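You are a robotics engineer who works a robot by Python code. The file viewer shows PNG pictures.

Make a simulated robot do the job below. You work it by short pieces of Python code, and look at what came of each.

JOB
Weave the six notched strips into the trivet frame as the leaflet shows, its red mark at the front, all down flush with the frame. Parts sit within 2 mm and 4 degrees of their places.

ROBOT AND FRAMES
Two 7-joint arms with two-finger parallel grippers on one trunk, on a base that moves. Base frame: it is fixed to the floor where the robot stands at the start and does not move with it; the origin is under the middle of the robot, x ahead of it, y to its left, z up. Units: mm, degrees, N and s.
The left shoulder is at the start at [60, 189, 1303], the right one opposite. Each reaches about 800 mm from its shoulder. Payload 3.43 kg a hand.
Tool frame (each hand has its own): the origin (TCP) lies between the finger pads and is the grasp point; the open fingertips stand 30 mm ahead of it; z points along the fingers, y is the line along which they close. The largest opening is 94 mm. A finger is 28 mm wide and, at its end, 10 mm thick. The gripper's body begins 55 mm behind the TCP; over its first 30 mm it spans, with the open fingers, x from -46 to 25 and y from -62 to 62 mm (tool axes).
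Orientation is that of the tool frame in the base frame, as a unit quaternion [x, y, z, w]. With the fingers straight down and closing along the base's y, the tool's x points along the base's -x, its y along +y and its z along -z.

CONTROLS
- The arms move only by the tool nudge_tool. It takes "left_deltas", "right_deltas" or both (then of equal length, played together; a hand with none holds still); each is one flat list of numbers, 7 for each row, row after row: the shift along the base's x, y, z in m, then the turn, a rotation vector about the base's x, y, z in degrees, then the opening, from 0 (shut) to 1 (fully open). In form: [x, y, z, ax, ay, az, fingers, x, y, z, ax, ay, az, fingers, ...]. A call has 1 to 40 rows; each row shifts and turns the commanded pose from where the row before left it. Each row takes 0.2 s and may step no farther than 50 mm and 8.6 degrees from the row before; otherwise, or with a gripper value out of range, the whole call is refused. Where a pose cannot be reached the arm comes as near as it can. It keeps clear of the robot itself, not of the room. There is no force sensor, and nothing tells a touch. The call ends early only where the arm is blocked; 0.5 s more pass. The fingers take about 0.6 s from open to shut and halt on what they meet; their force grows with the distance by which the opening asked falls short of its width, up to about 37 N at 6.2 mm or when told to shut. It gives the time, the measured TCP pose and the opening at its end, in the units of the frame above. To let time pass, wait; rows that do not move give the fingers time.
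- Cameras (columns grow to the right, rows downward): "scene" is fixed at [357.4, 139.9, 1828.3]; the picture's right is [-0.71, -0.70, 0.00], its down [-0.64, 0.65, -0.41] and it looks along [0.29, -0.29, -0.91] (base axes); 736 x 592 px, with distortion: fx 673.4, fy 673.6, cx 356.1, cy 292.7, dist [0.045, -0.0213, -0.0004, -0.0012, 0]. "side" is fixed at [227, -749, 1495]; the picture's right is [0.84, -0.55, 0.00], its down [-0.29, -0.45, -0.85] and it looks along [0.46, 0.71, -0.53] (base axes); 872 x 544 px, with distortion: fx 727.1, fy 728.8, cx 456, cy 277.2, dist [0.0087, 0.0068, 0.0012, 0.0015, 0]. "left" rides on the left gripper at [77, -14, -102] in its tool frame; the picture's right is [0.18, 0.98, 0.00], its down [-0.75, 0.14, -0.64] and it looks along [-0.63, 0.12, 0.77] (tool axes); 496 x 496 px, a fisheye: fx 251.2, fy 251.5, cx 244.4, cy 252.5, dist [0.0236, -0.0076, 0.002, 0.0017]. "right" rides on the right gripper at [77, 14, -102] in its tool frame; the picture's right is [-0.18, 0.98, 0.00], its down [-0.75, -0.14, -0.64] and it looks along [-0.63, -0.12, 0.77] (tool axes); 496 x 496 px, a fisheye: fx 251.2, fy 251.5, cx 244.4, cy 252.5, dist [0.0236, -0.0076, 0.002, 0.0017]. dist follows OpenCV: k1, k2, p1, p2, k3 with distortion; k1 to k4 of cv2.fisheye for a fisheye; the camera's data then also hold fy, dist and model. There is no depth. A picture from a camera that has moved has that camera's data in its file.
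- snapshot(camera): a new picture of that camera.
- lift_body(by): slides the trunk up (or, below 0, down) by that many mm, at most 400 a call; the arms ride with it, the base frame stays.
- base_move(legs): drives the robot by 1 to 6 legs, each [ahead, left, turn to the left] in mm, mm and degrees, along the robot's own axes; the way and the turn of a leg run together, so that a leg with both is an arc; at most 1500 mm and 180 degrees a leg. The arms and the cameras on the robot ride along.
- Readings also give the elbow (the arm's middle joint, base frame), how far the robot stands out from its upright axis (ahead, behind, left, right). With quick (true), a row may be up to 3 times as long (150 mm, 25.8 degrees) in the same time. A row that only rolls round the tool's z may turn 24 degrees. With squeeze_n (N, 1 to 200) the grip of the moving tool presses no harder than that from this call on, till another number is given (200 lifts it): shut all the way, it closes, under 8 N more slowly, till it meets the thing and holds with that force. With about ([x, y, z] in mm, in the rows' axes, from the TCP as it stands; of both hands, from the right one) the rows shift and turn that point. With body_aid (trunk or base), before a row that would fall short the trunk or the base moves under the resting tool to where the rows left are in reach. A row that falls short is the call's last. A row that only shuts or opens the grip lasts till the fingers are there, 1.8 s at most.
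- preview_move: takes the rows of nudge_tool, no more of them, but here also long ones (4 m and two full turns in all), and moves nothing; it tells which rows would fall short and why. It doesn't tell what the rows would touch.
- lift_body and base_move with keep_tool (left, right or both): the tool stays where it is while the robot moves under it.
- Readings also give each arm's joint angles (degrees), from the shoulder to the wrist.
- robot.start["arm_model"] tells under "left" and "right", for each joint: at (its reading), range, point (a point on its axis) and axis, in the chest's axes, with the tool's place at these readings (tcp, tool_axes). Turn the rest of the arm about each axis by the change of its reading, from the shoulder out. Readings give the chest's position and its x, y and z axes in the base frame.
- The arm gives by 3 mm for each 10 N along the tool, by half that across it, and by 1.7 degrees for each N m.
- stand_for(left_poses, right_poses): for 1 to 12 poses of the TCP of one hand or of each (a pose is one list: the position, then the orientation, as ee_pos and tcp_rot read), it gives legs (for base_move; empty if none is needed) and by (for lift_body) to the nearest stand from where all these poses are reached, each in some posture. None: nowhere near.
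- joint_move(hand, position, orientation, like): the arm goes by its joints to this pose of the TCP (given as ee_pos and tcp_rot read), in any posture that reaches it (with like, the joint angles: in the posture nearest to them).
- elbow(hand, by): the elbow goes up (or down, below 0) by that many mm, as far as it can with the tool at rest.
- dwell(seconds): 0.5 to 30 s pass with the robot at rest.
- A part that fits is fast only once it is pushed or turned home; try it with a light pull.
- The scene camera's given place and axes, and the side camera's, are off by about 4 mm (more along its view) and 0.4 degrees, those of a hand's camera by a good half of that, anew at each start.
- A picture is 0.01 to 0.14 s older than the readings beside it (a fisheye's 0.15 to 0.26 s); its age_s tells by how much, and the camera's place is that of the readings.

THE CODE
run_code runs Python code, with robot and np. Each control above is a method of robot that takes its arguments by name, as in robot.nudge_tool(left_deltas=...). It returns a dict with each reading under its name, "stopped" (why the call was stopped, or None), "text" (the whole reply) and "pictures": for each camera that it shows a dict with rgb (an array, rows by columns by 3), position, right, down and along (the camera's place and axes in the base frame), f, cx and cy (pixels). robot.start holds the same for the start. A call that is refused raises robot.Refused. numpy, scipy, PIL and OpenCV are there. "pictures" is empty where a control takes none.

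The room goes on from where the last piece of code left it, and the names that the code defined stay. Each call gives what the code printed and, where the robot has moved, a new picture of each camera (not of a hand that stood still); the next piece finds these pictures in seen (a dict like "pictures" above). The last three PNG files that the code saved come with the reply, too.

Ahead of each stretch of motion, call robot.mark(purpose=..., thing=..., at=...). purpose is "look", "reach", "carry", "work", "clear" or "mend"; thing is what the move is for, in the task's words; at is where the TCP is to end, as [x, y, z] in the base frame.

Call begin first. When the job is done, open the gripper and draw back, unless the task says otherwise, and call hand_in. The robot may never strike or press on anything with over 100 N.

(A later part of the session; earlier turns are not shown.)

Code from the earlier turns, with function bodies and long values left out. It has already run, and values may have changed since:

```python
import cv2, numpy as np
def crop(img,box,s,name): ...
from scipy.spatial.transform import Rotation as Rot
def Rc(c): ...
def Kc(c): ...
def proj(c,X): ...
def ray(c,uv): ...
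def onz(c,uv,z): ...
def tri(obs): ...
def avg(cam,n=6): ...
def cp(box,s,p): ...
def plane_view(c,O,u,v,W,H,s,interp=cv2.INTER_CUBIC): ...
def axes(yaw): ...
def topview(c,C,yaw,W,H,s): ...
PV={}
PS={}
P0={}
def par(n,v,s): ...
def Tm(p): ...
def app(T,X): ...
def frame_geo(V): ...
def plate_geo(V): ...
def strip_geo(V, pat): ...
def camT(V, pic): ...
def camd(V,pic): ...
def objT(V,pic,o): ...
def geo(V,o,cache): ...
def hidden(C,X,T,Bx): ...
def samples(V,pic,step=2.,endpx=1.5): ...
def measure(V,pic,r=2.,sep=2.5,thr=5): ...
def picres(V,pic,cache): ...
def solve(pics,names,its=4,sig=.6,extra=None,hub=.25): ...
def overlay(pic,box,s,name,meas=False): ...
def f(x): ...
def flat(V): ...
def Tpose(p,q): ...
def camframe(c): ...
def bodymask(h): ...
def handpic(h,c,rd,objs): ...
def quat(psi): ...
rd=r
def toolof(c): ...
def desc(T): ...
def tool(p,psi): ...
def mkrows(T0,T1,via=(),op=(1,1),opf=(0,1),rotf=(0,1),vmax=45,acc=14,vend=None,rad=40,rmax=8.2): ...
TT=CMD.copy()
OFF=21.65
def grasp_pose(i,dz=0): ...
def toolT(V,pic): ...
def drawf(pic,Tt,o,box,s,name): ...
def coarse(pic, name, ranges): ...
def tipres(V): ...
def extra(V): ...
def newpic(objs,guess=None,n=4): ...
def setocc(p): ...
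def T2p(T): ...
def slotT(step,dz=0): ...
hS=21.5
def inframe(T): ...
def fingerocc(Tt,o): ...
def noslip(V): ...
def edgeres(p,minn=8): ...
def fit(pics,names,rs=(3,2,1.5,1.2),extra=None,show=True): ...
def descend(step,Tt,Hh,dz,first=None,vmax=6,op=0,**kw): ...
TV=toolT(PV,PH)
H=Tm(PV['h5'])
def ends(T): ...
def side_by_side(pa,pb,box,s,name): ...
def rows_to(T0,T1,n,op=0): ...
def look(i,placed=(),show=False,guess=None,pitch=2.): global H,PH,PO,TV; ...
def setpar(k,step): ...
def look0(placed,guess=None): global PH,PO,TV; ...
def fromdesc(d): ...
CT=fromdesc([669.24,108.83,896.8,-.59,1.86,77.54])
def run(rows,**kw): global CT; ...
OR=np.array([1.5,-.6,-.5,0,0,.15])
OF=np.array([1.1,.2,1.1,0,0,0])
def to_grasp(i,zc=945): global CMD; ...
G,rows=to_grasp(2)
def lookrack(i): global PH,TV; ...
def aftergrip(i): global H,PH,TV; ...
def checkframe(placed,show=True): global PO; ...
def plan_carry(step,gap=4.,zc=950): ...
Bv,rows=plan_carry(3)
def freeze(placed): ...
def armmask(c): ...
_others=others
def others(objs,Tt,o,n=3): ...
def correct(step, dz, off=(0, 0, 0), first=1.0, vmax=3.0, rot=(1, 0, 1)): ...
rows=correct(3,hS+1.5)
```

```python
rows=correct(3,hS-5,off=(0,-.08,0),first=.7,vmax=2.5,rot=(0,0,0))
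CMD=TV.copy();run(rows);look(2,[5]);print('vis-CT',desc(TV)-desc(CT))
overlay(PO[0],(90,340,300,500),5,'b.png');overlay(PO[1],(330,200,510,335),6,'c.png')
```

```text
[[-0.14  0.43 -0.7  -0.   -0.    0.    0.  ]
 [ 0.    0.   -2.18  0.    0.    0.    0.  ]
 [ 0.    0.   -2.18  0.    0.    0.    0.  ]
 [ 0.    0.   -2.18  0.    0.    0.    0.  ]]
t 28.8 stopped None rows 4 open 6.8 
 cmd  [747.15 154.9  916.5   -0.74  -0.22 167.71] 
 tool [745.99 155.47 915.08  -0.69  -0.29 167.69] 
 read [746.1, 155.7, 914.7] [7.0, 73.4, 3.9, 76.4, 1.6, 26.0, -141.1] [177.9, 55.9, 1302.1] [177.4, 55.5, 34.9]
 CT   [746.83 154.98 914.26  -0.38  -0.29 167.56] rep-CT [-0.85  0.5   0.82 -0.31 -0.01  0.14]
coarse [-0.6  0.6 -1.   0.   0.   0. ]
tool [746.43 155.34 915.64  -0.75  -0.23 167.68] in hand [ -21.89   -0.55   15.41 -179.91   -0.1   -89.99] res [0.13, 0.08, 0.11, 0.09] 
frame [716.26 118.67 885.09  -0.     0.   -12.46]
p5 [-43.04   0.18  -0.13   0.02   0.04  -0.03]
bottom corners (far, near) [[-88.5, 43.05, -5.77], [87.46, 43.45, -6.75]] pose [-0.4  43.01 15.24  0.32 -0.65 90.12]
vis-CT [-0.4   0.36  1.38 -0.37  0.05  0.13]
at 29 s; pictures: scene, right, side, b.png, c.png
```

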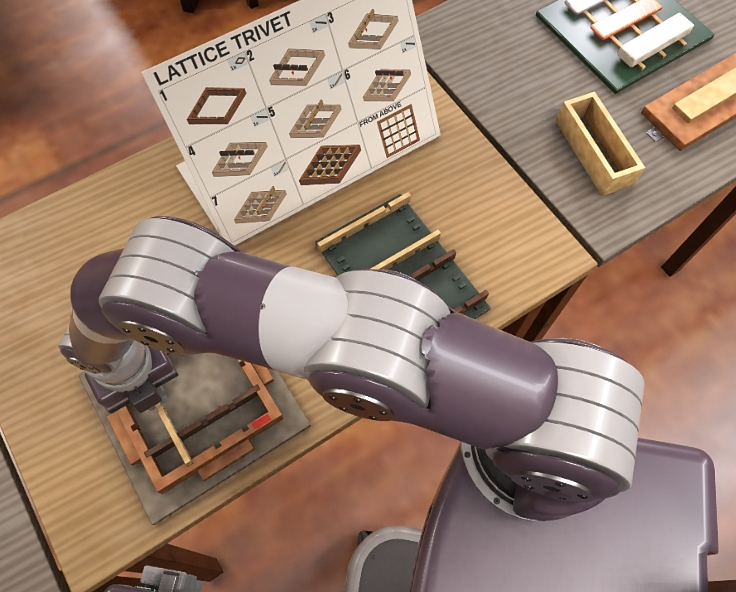

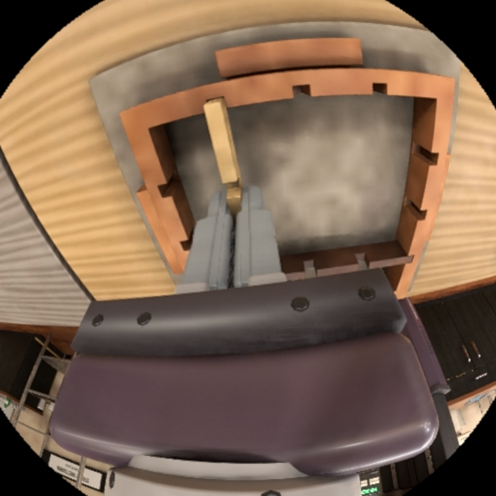

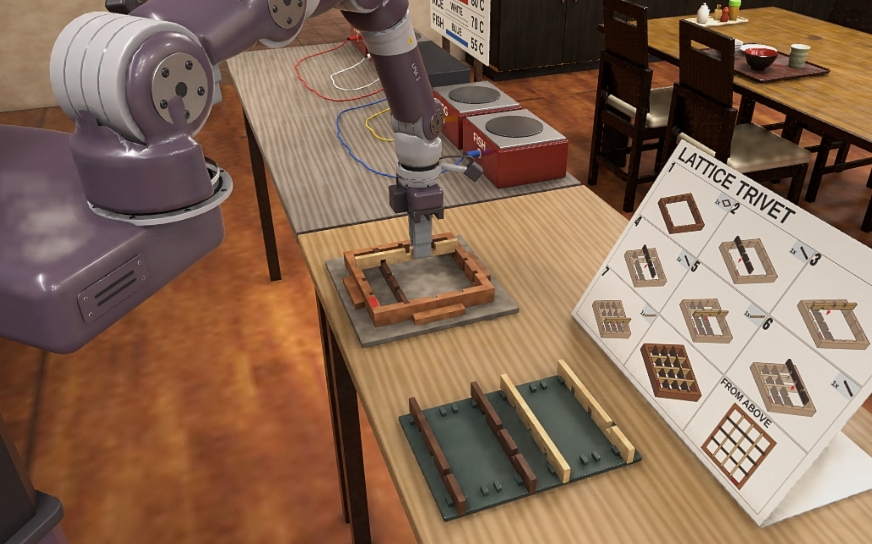

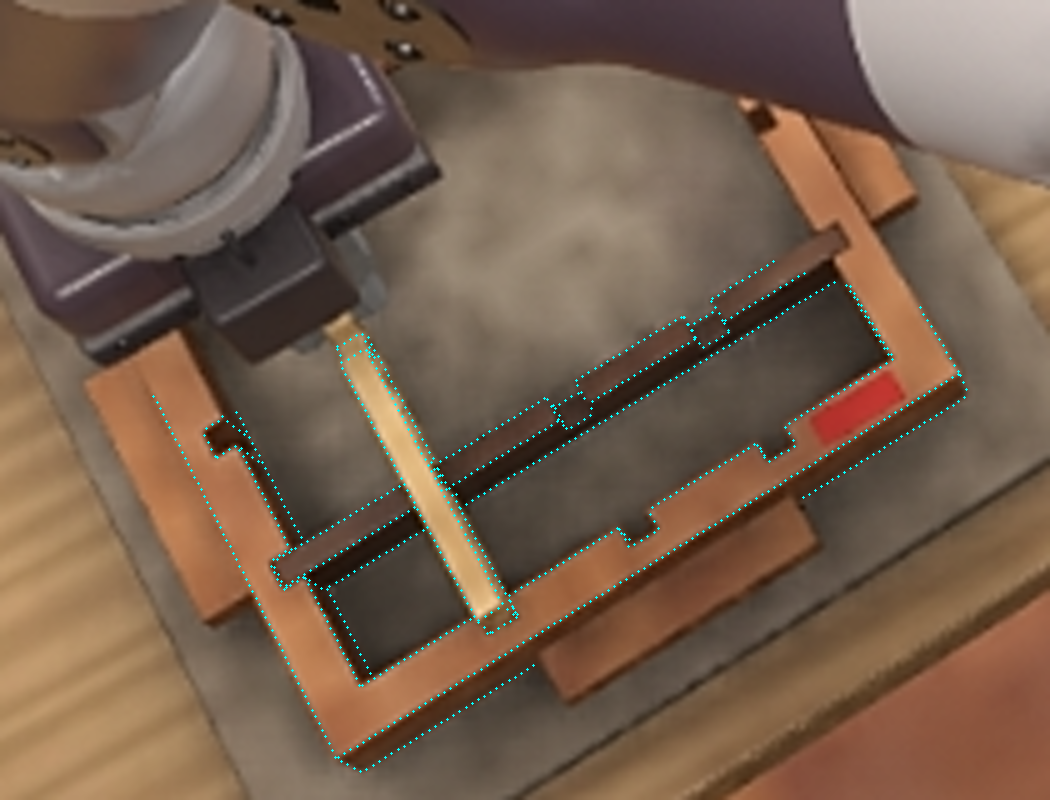

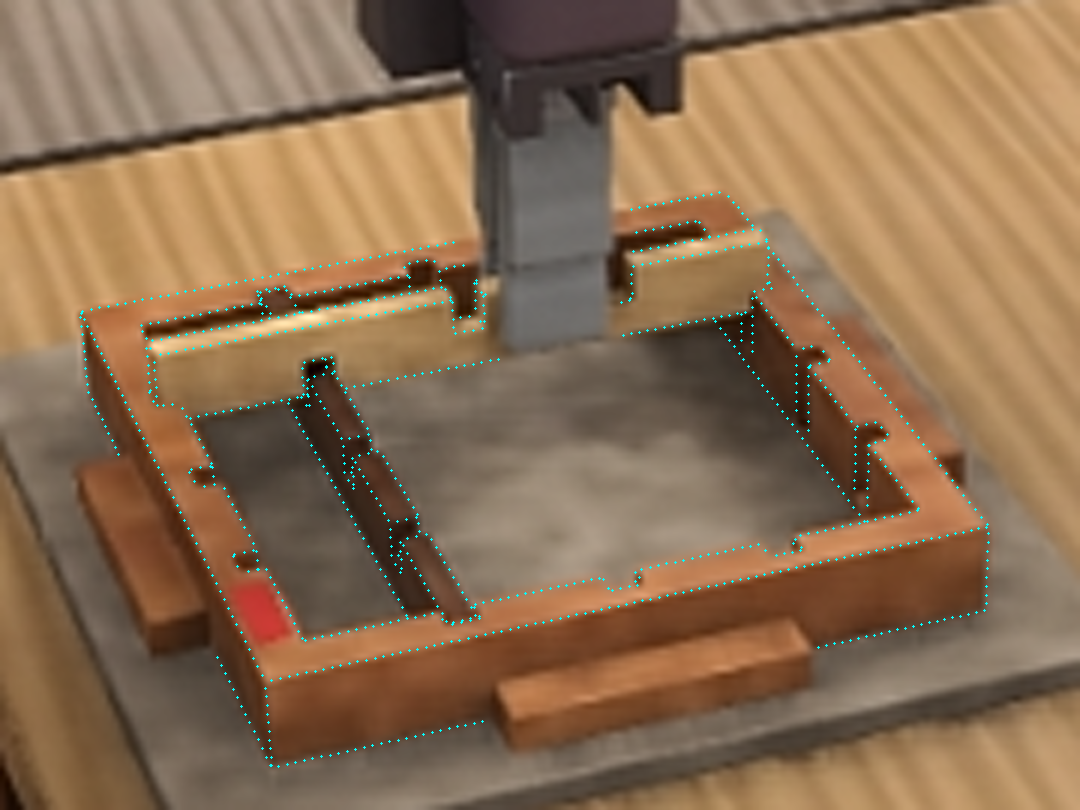

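```python
rows=correct(3,7,off=(0,.15,0),first=1.5,vmax=2.5,rot=(0,0,0))
CMD=TV.copy();run(rows);look(2,[5]);print('vis-CT',desc(TV)-desc(CT))
overlay(PO[1],(330,200,510,335),6,'c.png')
```

```text
[[ 0.48 -0.1  -1.5  -0.    0.   -0.    0.  ]
 [ 0.    0.   -2.25  0.    0.    0.    0.  ]
 [ 0.    0.   -2.25  0.    0.    0.    0.  ]
 [ 0.    0.   -2.25  0.    0.    0.    0.  ]]
t 30.1 stopped None rows 4 open 6.8 
 cmd  [746.91 155.24 907.4   -0.75  -0.23 167.68] 
 tool [745.34 155.29 907.02  -0.62  -0.26 167.67] 
 read [746.1, 155.4, 906.3] [7.0, 74.9, 3.9, 75.0, 1.6, 25.8, -141.1] [178.0, 55.9, 1302.1] [177.4, 55.5, 34.9]
 CT   [747.31 154.87 906.02  -0.38  -0.29 167.56] rep-CT [-1.98  0.42  0.99 -0.24  0.02  0.12]
coarse [0. 0. 0. 0. 0. 0.]
tool [747.56 155.12 907.43  -0.7   -0.24 167.69] in hand [ -22.09   -0.69   15.92 -179.99   -0.21  -89.91] res [0.13, 0.08, 0.11, 0.08] 
frame [716.73 118.67 885.09  -0.     0.   -12.53]
p5 [-43.02   0.04  -0.15  -0.01   0.18  -0.05]
bottom corners (far, near) [[-88.04, 43.07, -14.59], [87.91, 43.45, -15.37]] pose [ 0.03 43.07  6.52  0.25 -0.49 90.12]
vis-CT [ 0.24  0.25  1.4  -0.32  0.04  0.13]
at 30 s; pictures: scene, right, side, c.png
```

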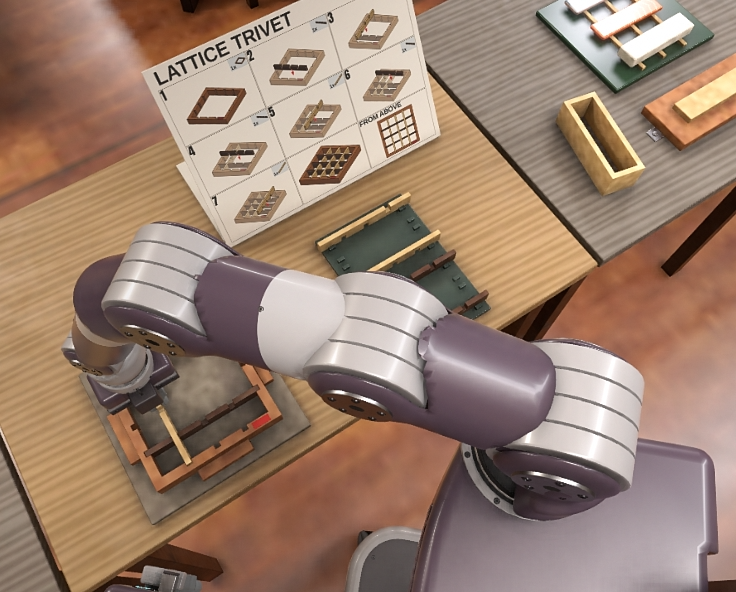

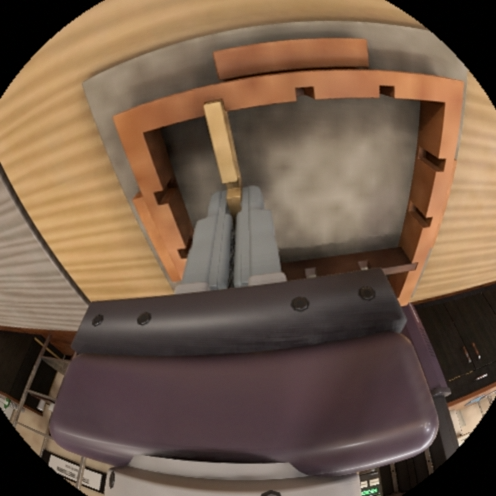

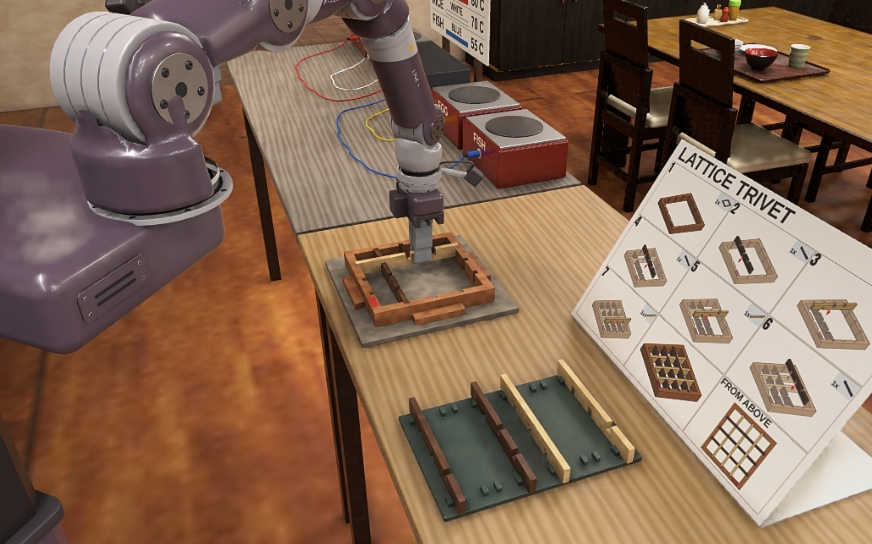

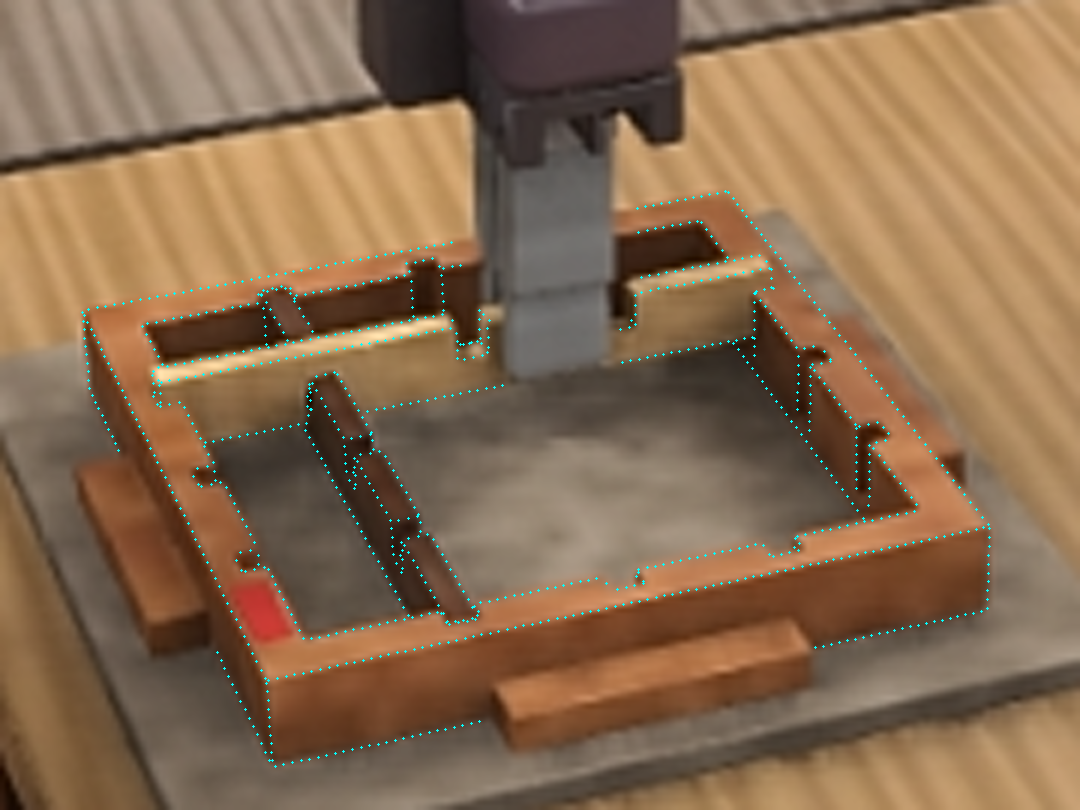

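```python
def presshome(i,name,placed,over=2.):
    global CMD
    z=inframe(TV@H)[2]
    robot.mark(purpose='work',thing='press the %s home'%name,at=[float(x) for x in TV[:3,3]-[0,0,z]])
    CMD=TV.copy();run([[0,0,-(z+over)/3e3,0,0,0,0]]*3);g=CMD.copy();g[2,3]+=over;look(i,placed,guess=g);print('vis-CT',desc(TV)-desc(CT))
presshome(2,'first light strip',[5])
crop(PO[1]['c']['rgb'],(330,220,510,335),7,'c.png')
```

```text
t 31.0 stopped None rows 3 open 6.8 
 cmd  [747.56 155.12 898.91  -0.7   -0.24 167.69] 
 tool [745.38 154.88 900.38  -0.74   0.01 167.59] 
 read [747.4, 155.2, 900.3] [6.8, 76.0, 4.0, 74.1, 1.2, 25.4, -140.5] [176.7, 55.0, 1301.8] [177.4, 55.5, 34.9]
 CT   [747.31 154.87 897.51  -0.38  -0.29 167.56] rep-CT [-1.93  0.01  2.87 -0.36  0.29  0.03]
coarse [ 0.   0.6 -1.   0.   0.   0. ]
tool [747.35 155.74 900.18  -0.68  -0.04 167.6 ] in hand [ -22.08   -0.46   15.07 -179.97   -0.19  -89.85] res [0.14, 0.08, 0.11, 0.08] 
frame [716.73 118.8  885.09  -0.     0.   -12.53]
p5 [-43.17  -0.25  -0.15  -0.02   0.13   0.07]
bottom corners (far, near) [[-88.23, 43.51, -21.37], [87.72, 43.45, -21.55]] pose [-0.23 43.3   0.04  0.06 -0.48 89.98]
vis-CT [ 0.03  0.87  2.67 -0.3   0.25  0.04]
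at 31 s; pictures: scene, right, side, c.png
```

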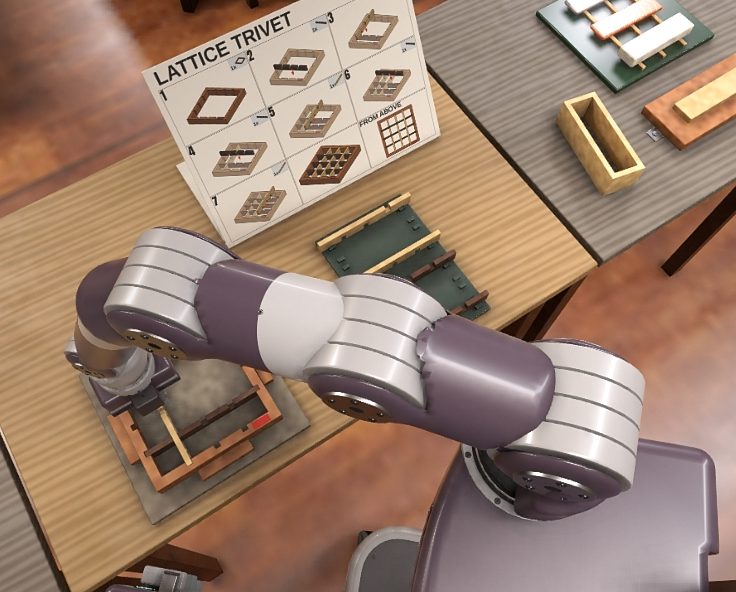

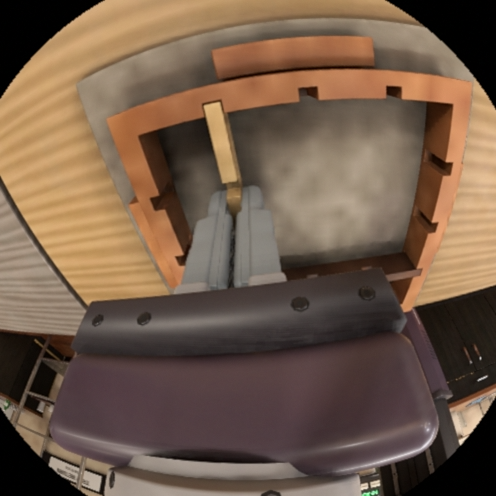

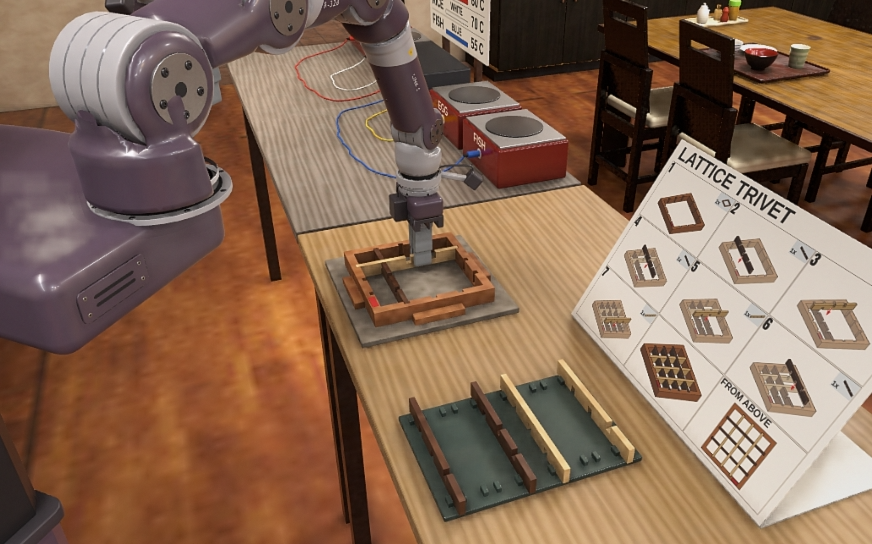

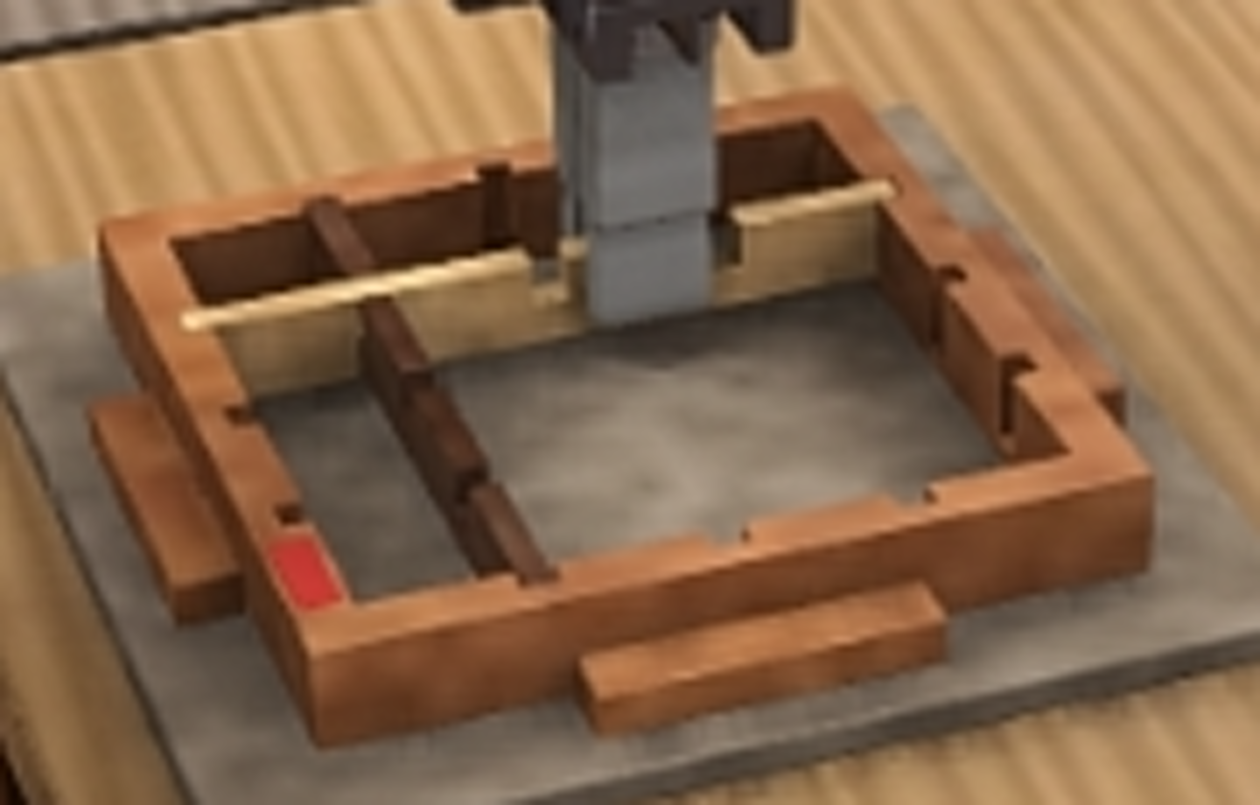

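```python
robot.mark(purpose='work',thing='press the first light strip home and try it with a light pull',at=[float(x) for x in TV[:3,3]])
g=TV.copy();g[2,3]+=2.2
CMD=TV.copy();run([[0,0,-.0035,0,0,0,0],[0,0,0,0,0,0,0],[0,0,0,0,0,0,0],[0,0,.004,0,0,0,0],[0,0,.003,0,0,0,0]])
fsave=(PS['frame'].copy(),PV['frame'].copy());PS['frame']=np.array([1,1,2,1,1,.4])
look(2,[5],guess=g);print('vis-CT',desc(TV)-desc(CT))
crop(PO[1]['c']['rgb'],(330,220,510,335),7,'c.png')
```

```text
t 32.3 stopped None rows 5 open 6.8 
 cmd  [747.35 155.74 903.68  -0.68  -0.04 167.6 ] 
 tool [747.   154.5  900.4   -0.59  -0.34 167.64] 
 read [747.0, 155.6, 899.4] [7.0, 75.8, 4.0, 74.0, 1.5, 25.8, -141.1] [179.2, 56.5, 1302.3] [177.4, 55.5, 34.9]
 CT   [747.31 154.87 901.01  -0.38  -0.29 167.56] rep-CT [-0.31 -0.37 -0.6  -0.21 -0.05  0.09]
coarse [-0.6  0.  -2.   0.   0.   0. ]
tool [747.16 155.52 900.42  -0.67  -0.06 167.61] in hand [ -21.32   -0.61   15.   -179.87   -0.16  -89.9 ] res [0.14, 0.08, 0.11, 0.08] 
frame [716.85 118.8  885.07  -0.01   0.07 -12.54]
p5 [-43.01  -0.36  -0.12  -0.01   0.11  -0.1 ]
bottom corners (far, near) [[-87.75, 43.28, -20.93], [88.21, 43.43, -21.3]] pose [ 0.28 43.16  0.38  0.12 -0.52 90.05]
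vis-CT [-0.15  0.64 -0.59 -0.29  0.23  0.05]
at 32 s; pictures: scene, side, c.png
```

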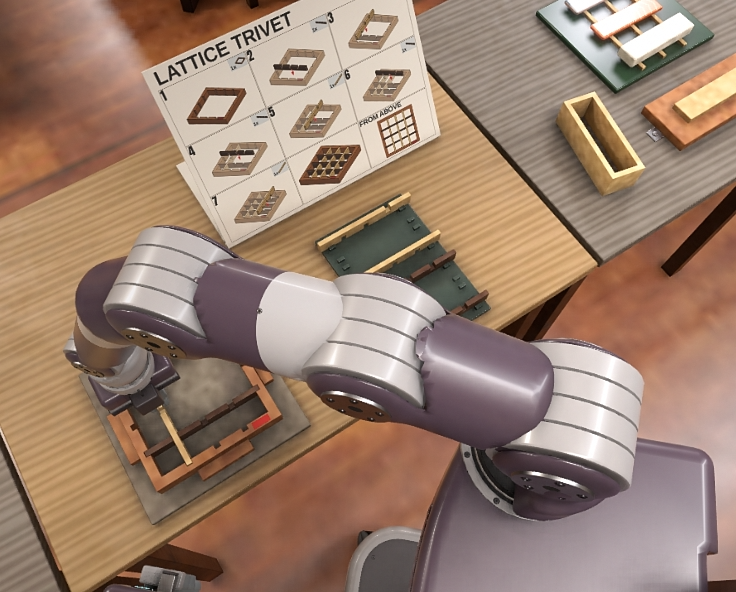

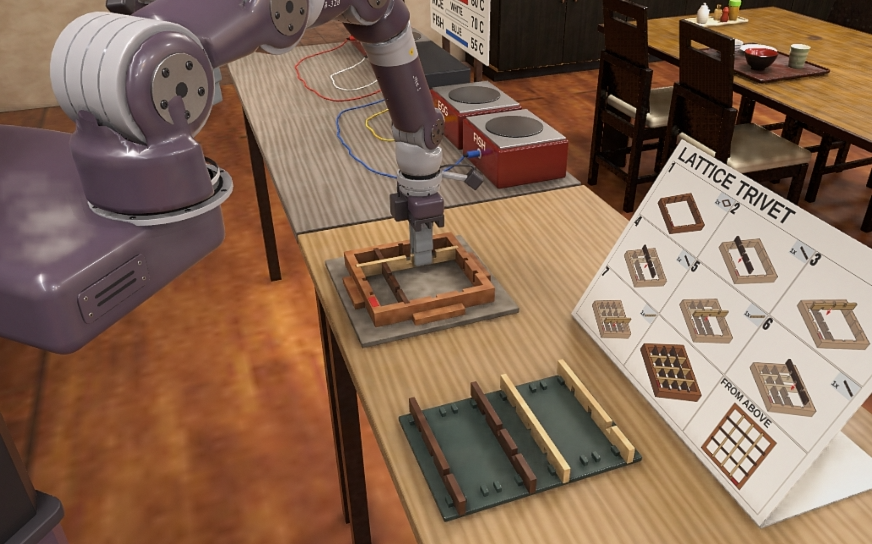

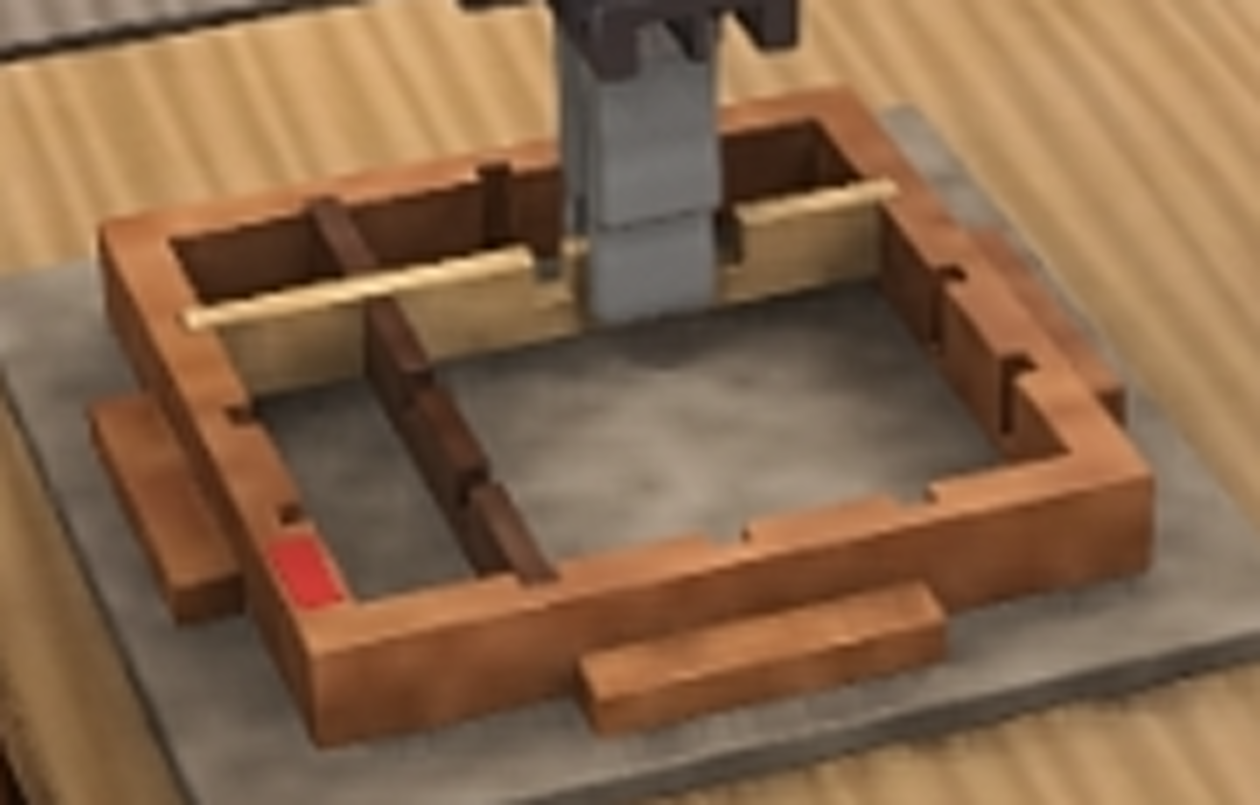

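```python
CMD=TV.copy();run([[0,0,.002,0,0,0,0]])
look(2,[5]);print('vis-CT',desc(TV)-desc(CT))
crop(PO[1]['c']['rgb'],(330,220,510,335),7,'c.png')
```

```text
t 32.7 stopped None rows 1 open 6.8 
 cmd  [747.16 155.52 902.42  -0.67  -0.06 167.61] 
 tool [746.74 156.19 904.07  -0.79  -0.27 167.58] 
 read [746.3, 156.8, 904.4] [7.0, 75.3, 4.1, 74.5, 1.6, 25.8, -141.1] [178.7, 56.4, 1302.6] [177.4, 55.5, 34.9]
 CT   [747.31 154.87 903.01  -0.38  -0.29 167.56] rep-CT [-0.57  1.32  1.06 -0.41  0.02  0.03]
coarse [0.6 0.  0.  0.  0.  0. ]
tool [747.86 155.06 902.27  -0.86  -0.21 167.65] in hand [ -21.57   -0.49   13.61 -179.97   -0.08  -89.74] res [0.13, 0.07, 0.12, 0.07] 
frame [716.89 118.72 885.23   0.08  -0.03 -12.51]
p5 [-42.94  -0.28  -0.1   -0.01   0.13  -0.12]
bottom corners (far, near) [[-87.33, 43.23, -17.61], [88.63, 42.95, -18.45]] pose [ 0.75 42.83  3.47  0.27 -0.7  89.9 ]
vis-CT [ 0.55  0.18 -0.74 -0.48  0.07  0.1 ]
at 33 s; pictures: scene, right, side, c.png
```

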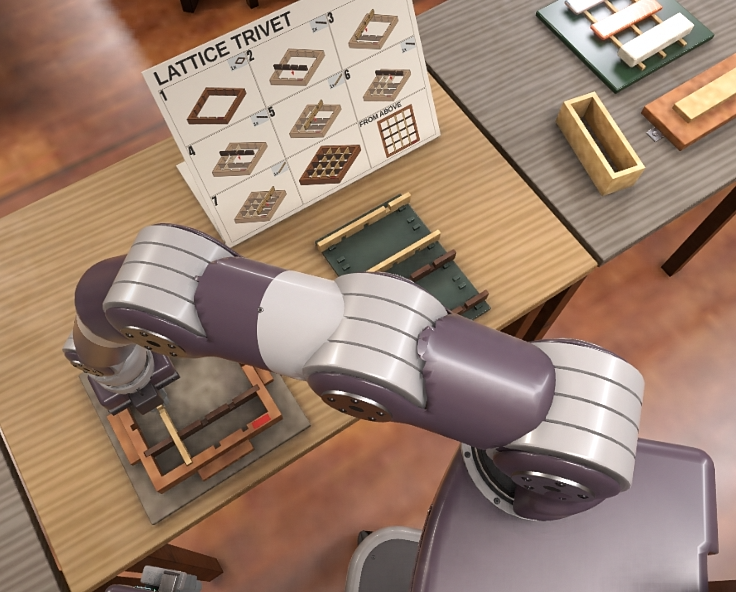

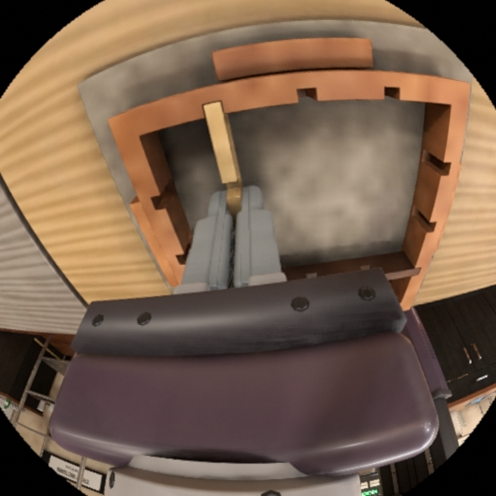

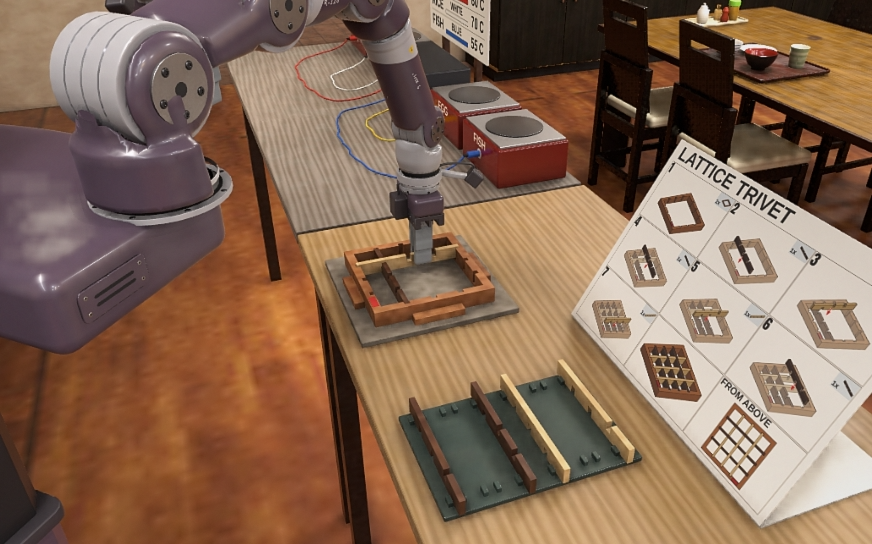

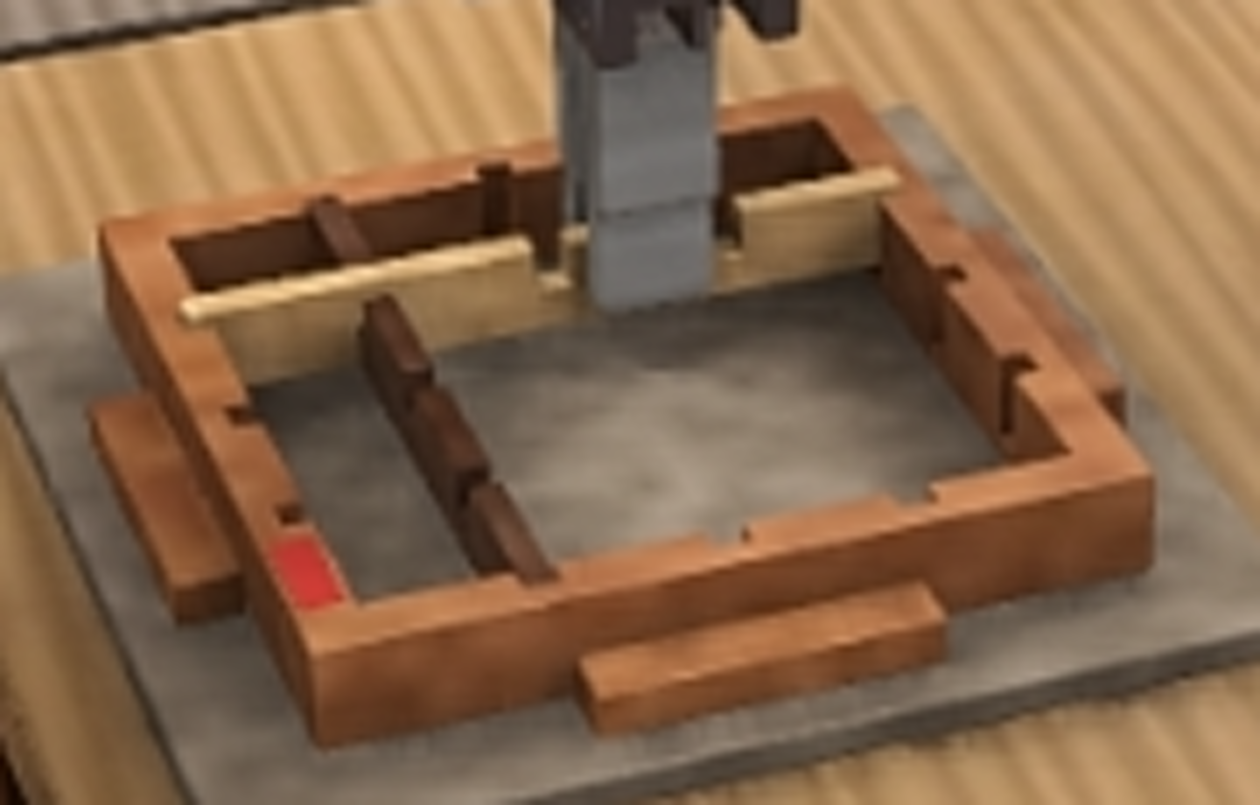

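```python
PS['frame']=fsave[0];PV['frame'][2:5]=fsave[1][2:5]
robot.mark(purpose='work',thing='press the first light strip home',at=[747.3,155.5,900.2])
g=TV.copy();g[2,3]=900.2
CMD=TV.copy();run([[.0001,0,-.003,0,0,0,0],[0,0,-.0028,0,0,0,0]])
look(2,[5],guess=g)
```

```text
t 33.4 stopped None rows 2 open 6.8 
 cmd  [747.96 155.06 896.47  -0.86  -0.21 167.65] 
 tool [747.12 156.33 899.59  -0.72  -0.07 167.63] 
 read [747.8, 156.8, 899.3] [6.9, 76.1, 4.1, 73.7, 1.1, 25.7, -140.6] [177.5, 55.6, 1302.2] [177.4, 55.5, 34.9]
 CT   [747.41 154.87 897.21  -0.38  -0.29 167.56] rep-CT [-0.29  1.46  2.38 -0.34  0.22  0.08]
coarse [0.6 0.  0.  0.  0.  0. ]
tool [748.36 155.91 900.21  -0.71  -0.15 167.68] in hand [ -22.07   -0.52   15.13 -180.15   -0.2   -89.82] res [0.13, 0.07, 0.1, 0.08] 
frame [717.02 119.21 885.09  -0.     0.   -12.48]
p5 [-42.92  -0.23  -0.13   0.01   0.17  -0.1 ]
bottom corners (far, near) [[-87.42, 43.47, -21.44], [88.53, 43.4, -21.43]] pose [ 0.55 43.24  0.06 -0.   -0.51 89.98]
at 33 s; pictures: scene, right, side
```

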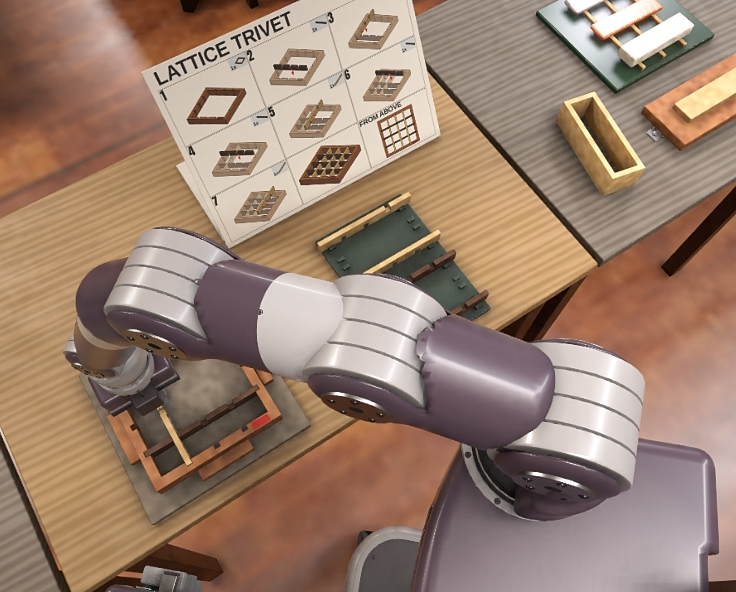

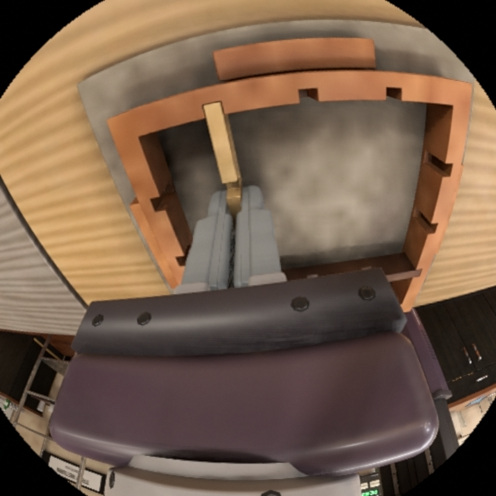

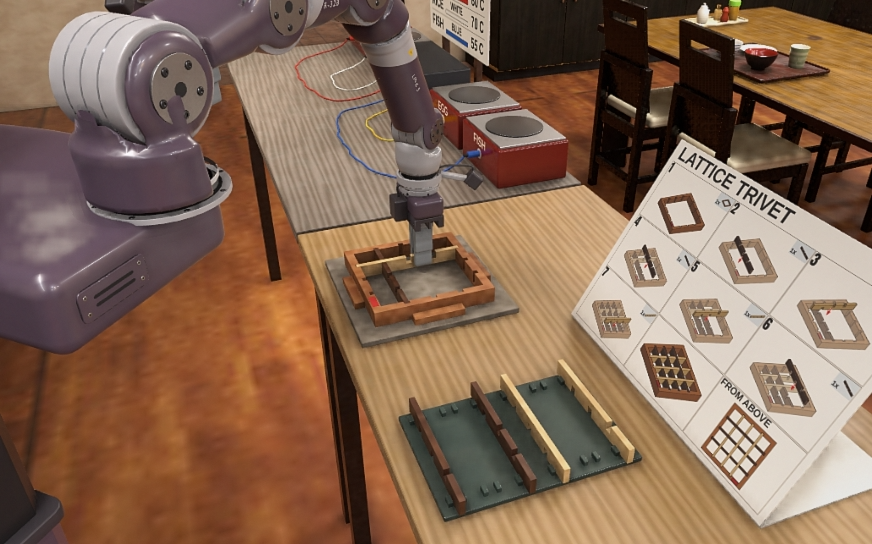

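```python
ex,ey=axes(PV['frame'][5]);d=-.7*ex-.1*ey
CMD=TV.copy();run([[d[0]/1e3,d[1]/1e3,.0003,0,0,0,0]])
look(2,[5])
```

```text
t 33.7 stopped None rows 1 open 6.8 
 cmd  [747.65 155.96 900.51  -0.71  -0.15 167.68] 
 tool [747.11 156.32 899.6   -0.72  -0.08 167.64] 
 read [747.8, 156.8, 899.3] [6.9, 76.1, 4.0, 73.7, 1.1, 25.7, -140.6] [177.6, 55.6, 1302.1] [177.4, 55.5, 34.9]
 CT   [746.71 154.93 897.51  -0.38  -0.29 167.56] rep-CT [ 0.4   1.39  2.09 -0.34  0.21  0.08]
coarse [ 0.6  0.  -1.   0.   0.   0. ]
tool [747.99 155.98 900.2   -0.73   0.   167.65] in hand [ -21.86   -0.57   15.13 -179.96   -0.22  -89.86] res [0.13, 0.07, 0.11, 0.08] 
frame [717.03 119.24 885.09  -0.     0.   -12.48]
p5 [-42.94  -0.27  -0.11  -0.     0.16  -0.1 ]
bottom corners (far, near) [[-87.56, 43.48, -21.45], [88.39, 43.45, -21.55]] pose [ 0.43 43.27 -0.    0.03 -0.51 89.99]
at 34 s; pictures: scene, side
```

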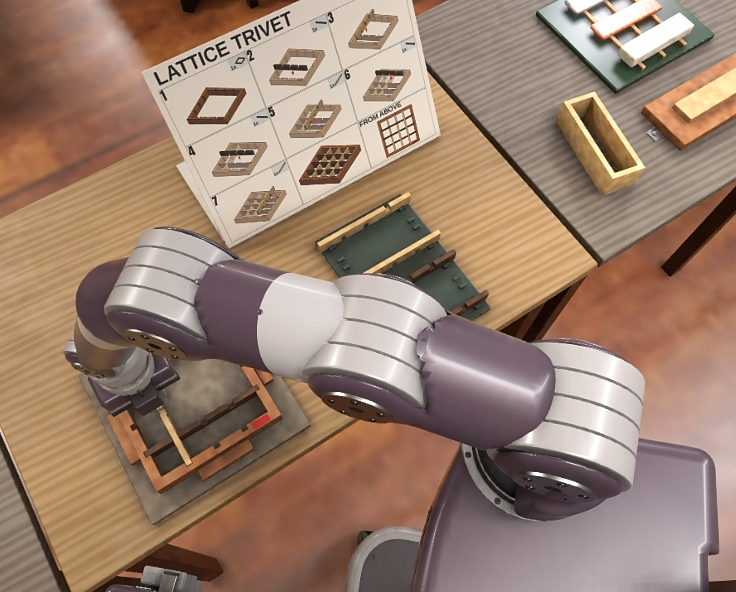

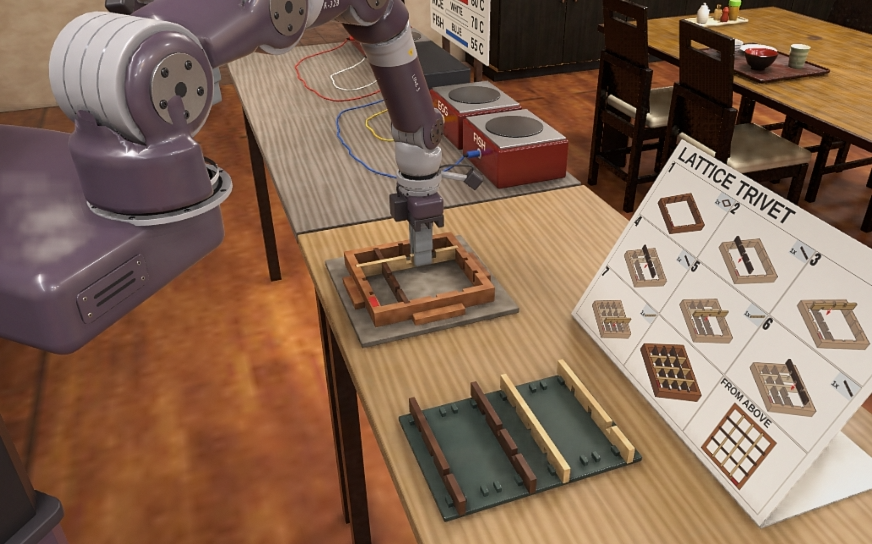

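```python
def release_and_go(k,step,name,i,nextname):
    global CMD,G
    setpar(k,step);PV['p%d'%k]=inframe(TV@H)
    robot.mark(purpose='clear',thing=name,at=[float(x) for x in CT[:3,3]+[0,0,45]])
    robot.nudge_tool(right_deltas=[0,0,0,0,0,0,.28])
    G,rows=to_grasp(i)
    robot.mark(purpose='reach',thing=nextname,at=[float(x) for x in G[:3,3]])
    run(rows)
def to_grasp(i,zc=947):
    G=grasp_pose(i);B=fromdesc(desc(G)-OR)
    rows=mkrows(CT,B,via=[[*CT[:2,3],zc],[*B[:2,3],zc]],op=(.28,.28),rotf=(.09,.88),acc=11,vend=7,rad=36,vmax=44)
    p=np.cumsum(rows[:,:3]*1000,0)+CT[:3,3];print(np.c_[p,np.cumsum(rows[:,5])].round(1)[[0,1,2,3,4,-6,-5,-4,-3,-2,-1]])
    return G,rows
OR=np.array([1.3,-.8,-.3,0,0,.25])
G,rows=to_grasp(3);print(robot.preview_move(right_deltas=[float(x) for x in rows.ravel()])['text'])
release_and_go(2,3,'first light strip',3,'second dark strip (one notch down, two up)')
Hh=lookrack(3);checkframe([5,2])
```

```text
[[ 746.7  154.9  903.2   -0. ]
 [ 746.7  154.9  918.9   -0. ]
 [ 743.4  144.5  941.    -0.2]
 [ 733.5  113.   947.    -7.8]
 [ 722.9   79.6  947.   -15.6]
 [ 628.  -220.9  947.   -85.8]
 [ 619.4 -247.8  941.8  -90.4]
 [ 615.7 -259.6  923.5  -90.4]
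 [ 615.5 -260.3  907.1  -90.4]
 [ 615.5 -260.3  897.1  -90.4]
 [ 615.5 -260.3  893.3  -90.4]]
every row is in reach
[[ 746.7  154.9  903.2   -0. ]
 [ 746.7  154.9  918.9   -0. ]
 [ 743.4  144.5  941.    -0.2]
 [ 733.5  113.   947.    -7.8]
 [ 722.9   79.6  947.   -15.6]
 [ 628.  -220.9  947.   -85.8]
 [ 619.4 -247.8  941.8  -90.4]
 [ 615.7 -259.6  923.5  -90.4]
 [ 615.5 -260.3  907.1  -90.4]
 [ 615.5 -260.3  897.1  -90.4]
 [ 615.5 -260.3  893.3  -90.4]]
t 38.5 stopped None rows 19 open 26.8 
 cmd  [ 616.45 -259.26  896.32   -0.33    0.13   77.31] 
 tool [ 614.41 -260.42  893.06   -0.02    0.18   77.41] 
 read [614.6, -260.3, 894.4] [69.5, 66.4, 9.7, 104.5, 8.4, -0.9, -120.3] [177.0, 54.4, 1302.5] [177.4, 55.5, 34.9]
 CT   [ 615.5  -260.3   893.31    0.      0.     77.18] rep-CT [-1.1  -0.11 -0.25 -0.02  0.18  0.23]
coarse [-1.2  1.2  1.   0.   0.   0. ]
tool [ 615.06 -259.53  894.25   -0.16    0.21   77.51] vis-CT [-0.44  0.78  0.94 -0.16  0.21  0.33] res 0.18 
strip in hand [ -20.54   -2.03   15.17 -179.79   -0.16  -89.92]
frame [717.03 119.27 885.09  -0.     0.   -12.47] res [0.08, 0.11, 0.08]
p5 [-42.9   -0.27  -0.14   0.03   0.29  -0.07] top at ends [-0.09 -0.19] [0.1  0.35 0.17 0.09 0.28 0.07]
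p2 [-0.02 43.43  0.   -0.04 -0.65 90.  ] top at ends [-0.07  0.07] [0.19 0.1  0.12 0.13 0.55 0.1 ]
at 39 s; pictures: scene, right, side
```

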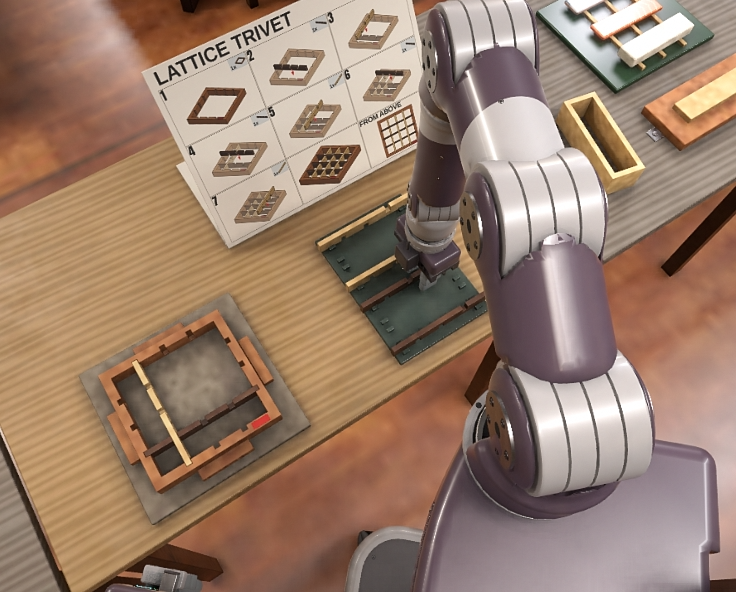

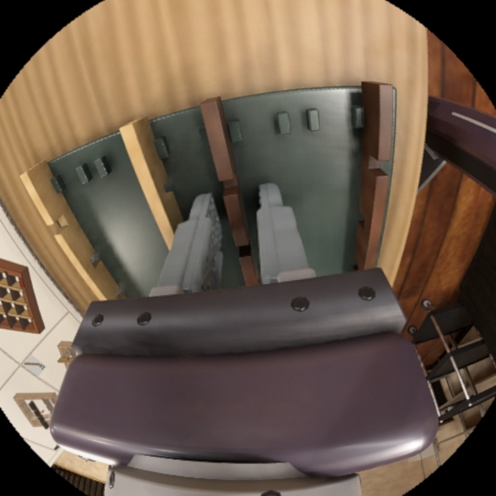

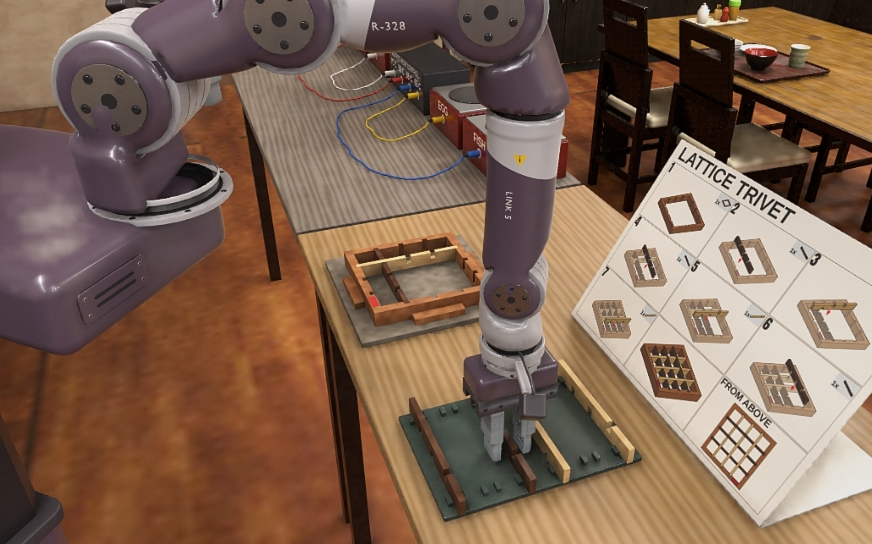

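```python
def close_on(Hh,i):
    global TV
    e=Hh[:3,3]-np.array([-OFF,-.55,Hh[2,3]]);d=TV[:3,:3]@e;print('shift',d)
    if np.linalg.norm(d)>.9:
        run([[d[0]/1e3,d[1]/1e3,0,0,0,0,.19],[0,0,0,0,0,0,0]]);TV=TV.copy();TV[:2,3]+=d[:2]
    else: run([[0,0,0,0,0,0,0]])
    aftergrip(i)
close_on(Hh,3)
OF=np.array([.8,.2,1.3,0,0,0.05])
Bv,rows=plan_carry(4)
```

```text
shift [ 1.2  -1.4   0.01]
t 39.2 stopped None rows 2 open 6.9 
 cmd  [ 617.65 -260.67  896.32   -0.33    0.13   77.31] 
 tool [ 615.38 -262.2   893.3    -0.03    0.23   77.42] 
 read [615.7, -260.7, 892.6] [69.5, 67.0, 8.7, 104.6, 8.6, -0.5, -120.6] [177.1, 54.3, 1302.5] [177.4, 55.5, 34.9]
 CT   [ 616.71 -261.71  893.31    0.      0.     77.18] rep-CT [-1.32 -0.49 -0.01 -0.03  0.23  0.24]
tool [ 616.89 -261.49  892.99   -0.07    0.1    77.59] in hand [ -21.64   -0.6    13.98 -179.9    -3.63  -89.79] strip [ 622.13 -240.5   878.98    0.01    3.56  -12.63]
[[ 616.7 -261.7  898.8    0. ]
 [ 616.7 -261.7  913.9    0. ]
 [ 618.3 -255.4  937.3    0. ]
 [ 626.1 -225.4  949.9    0.1]
 [ 636.5 -185.6  950.     0.1]
 [ 646.9 -145.6  950.     0.2]
 [ 657.2 -105.6  950.     0.2]
 [ 667.6  -65.6  950.     0.3]
 [ 678.   -25.6  950.     0.3]
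 [ 687.6   11.4  950.     0.4]
 [ 695.8   42.8  950.     0.4]
 [ 702.5   68.5  949.7    0.5]
 [ 707.6   88.3  945.9    0.5]
 [ 710.2   98.1  935.8    0.5]
 [ 710.2   98.3  926.6    0.5]
 [ 710.2   98.3  923.2    0.5]]
at 39 s; pictures: scene, right, side
```

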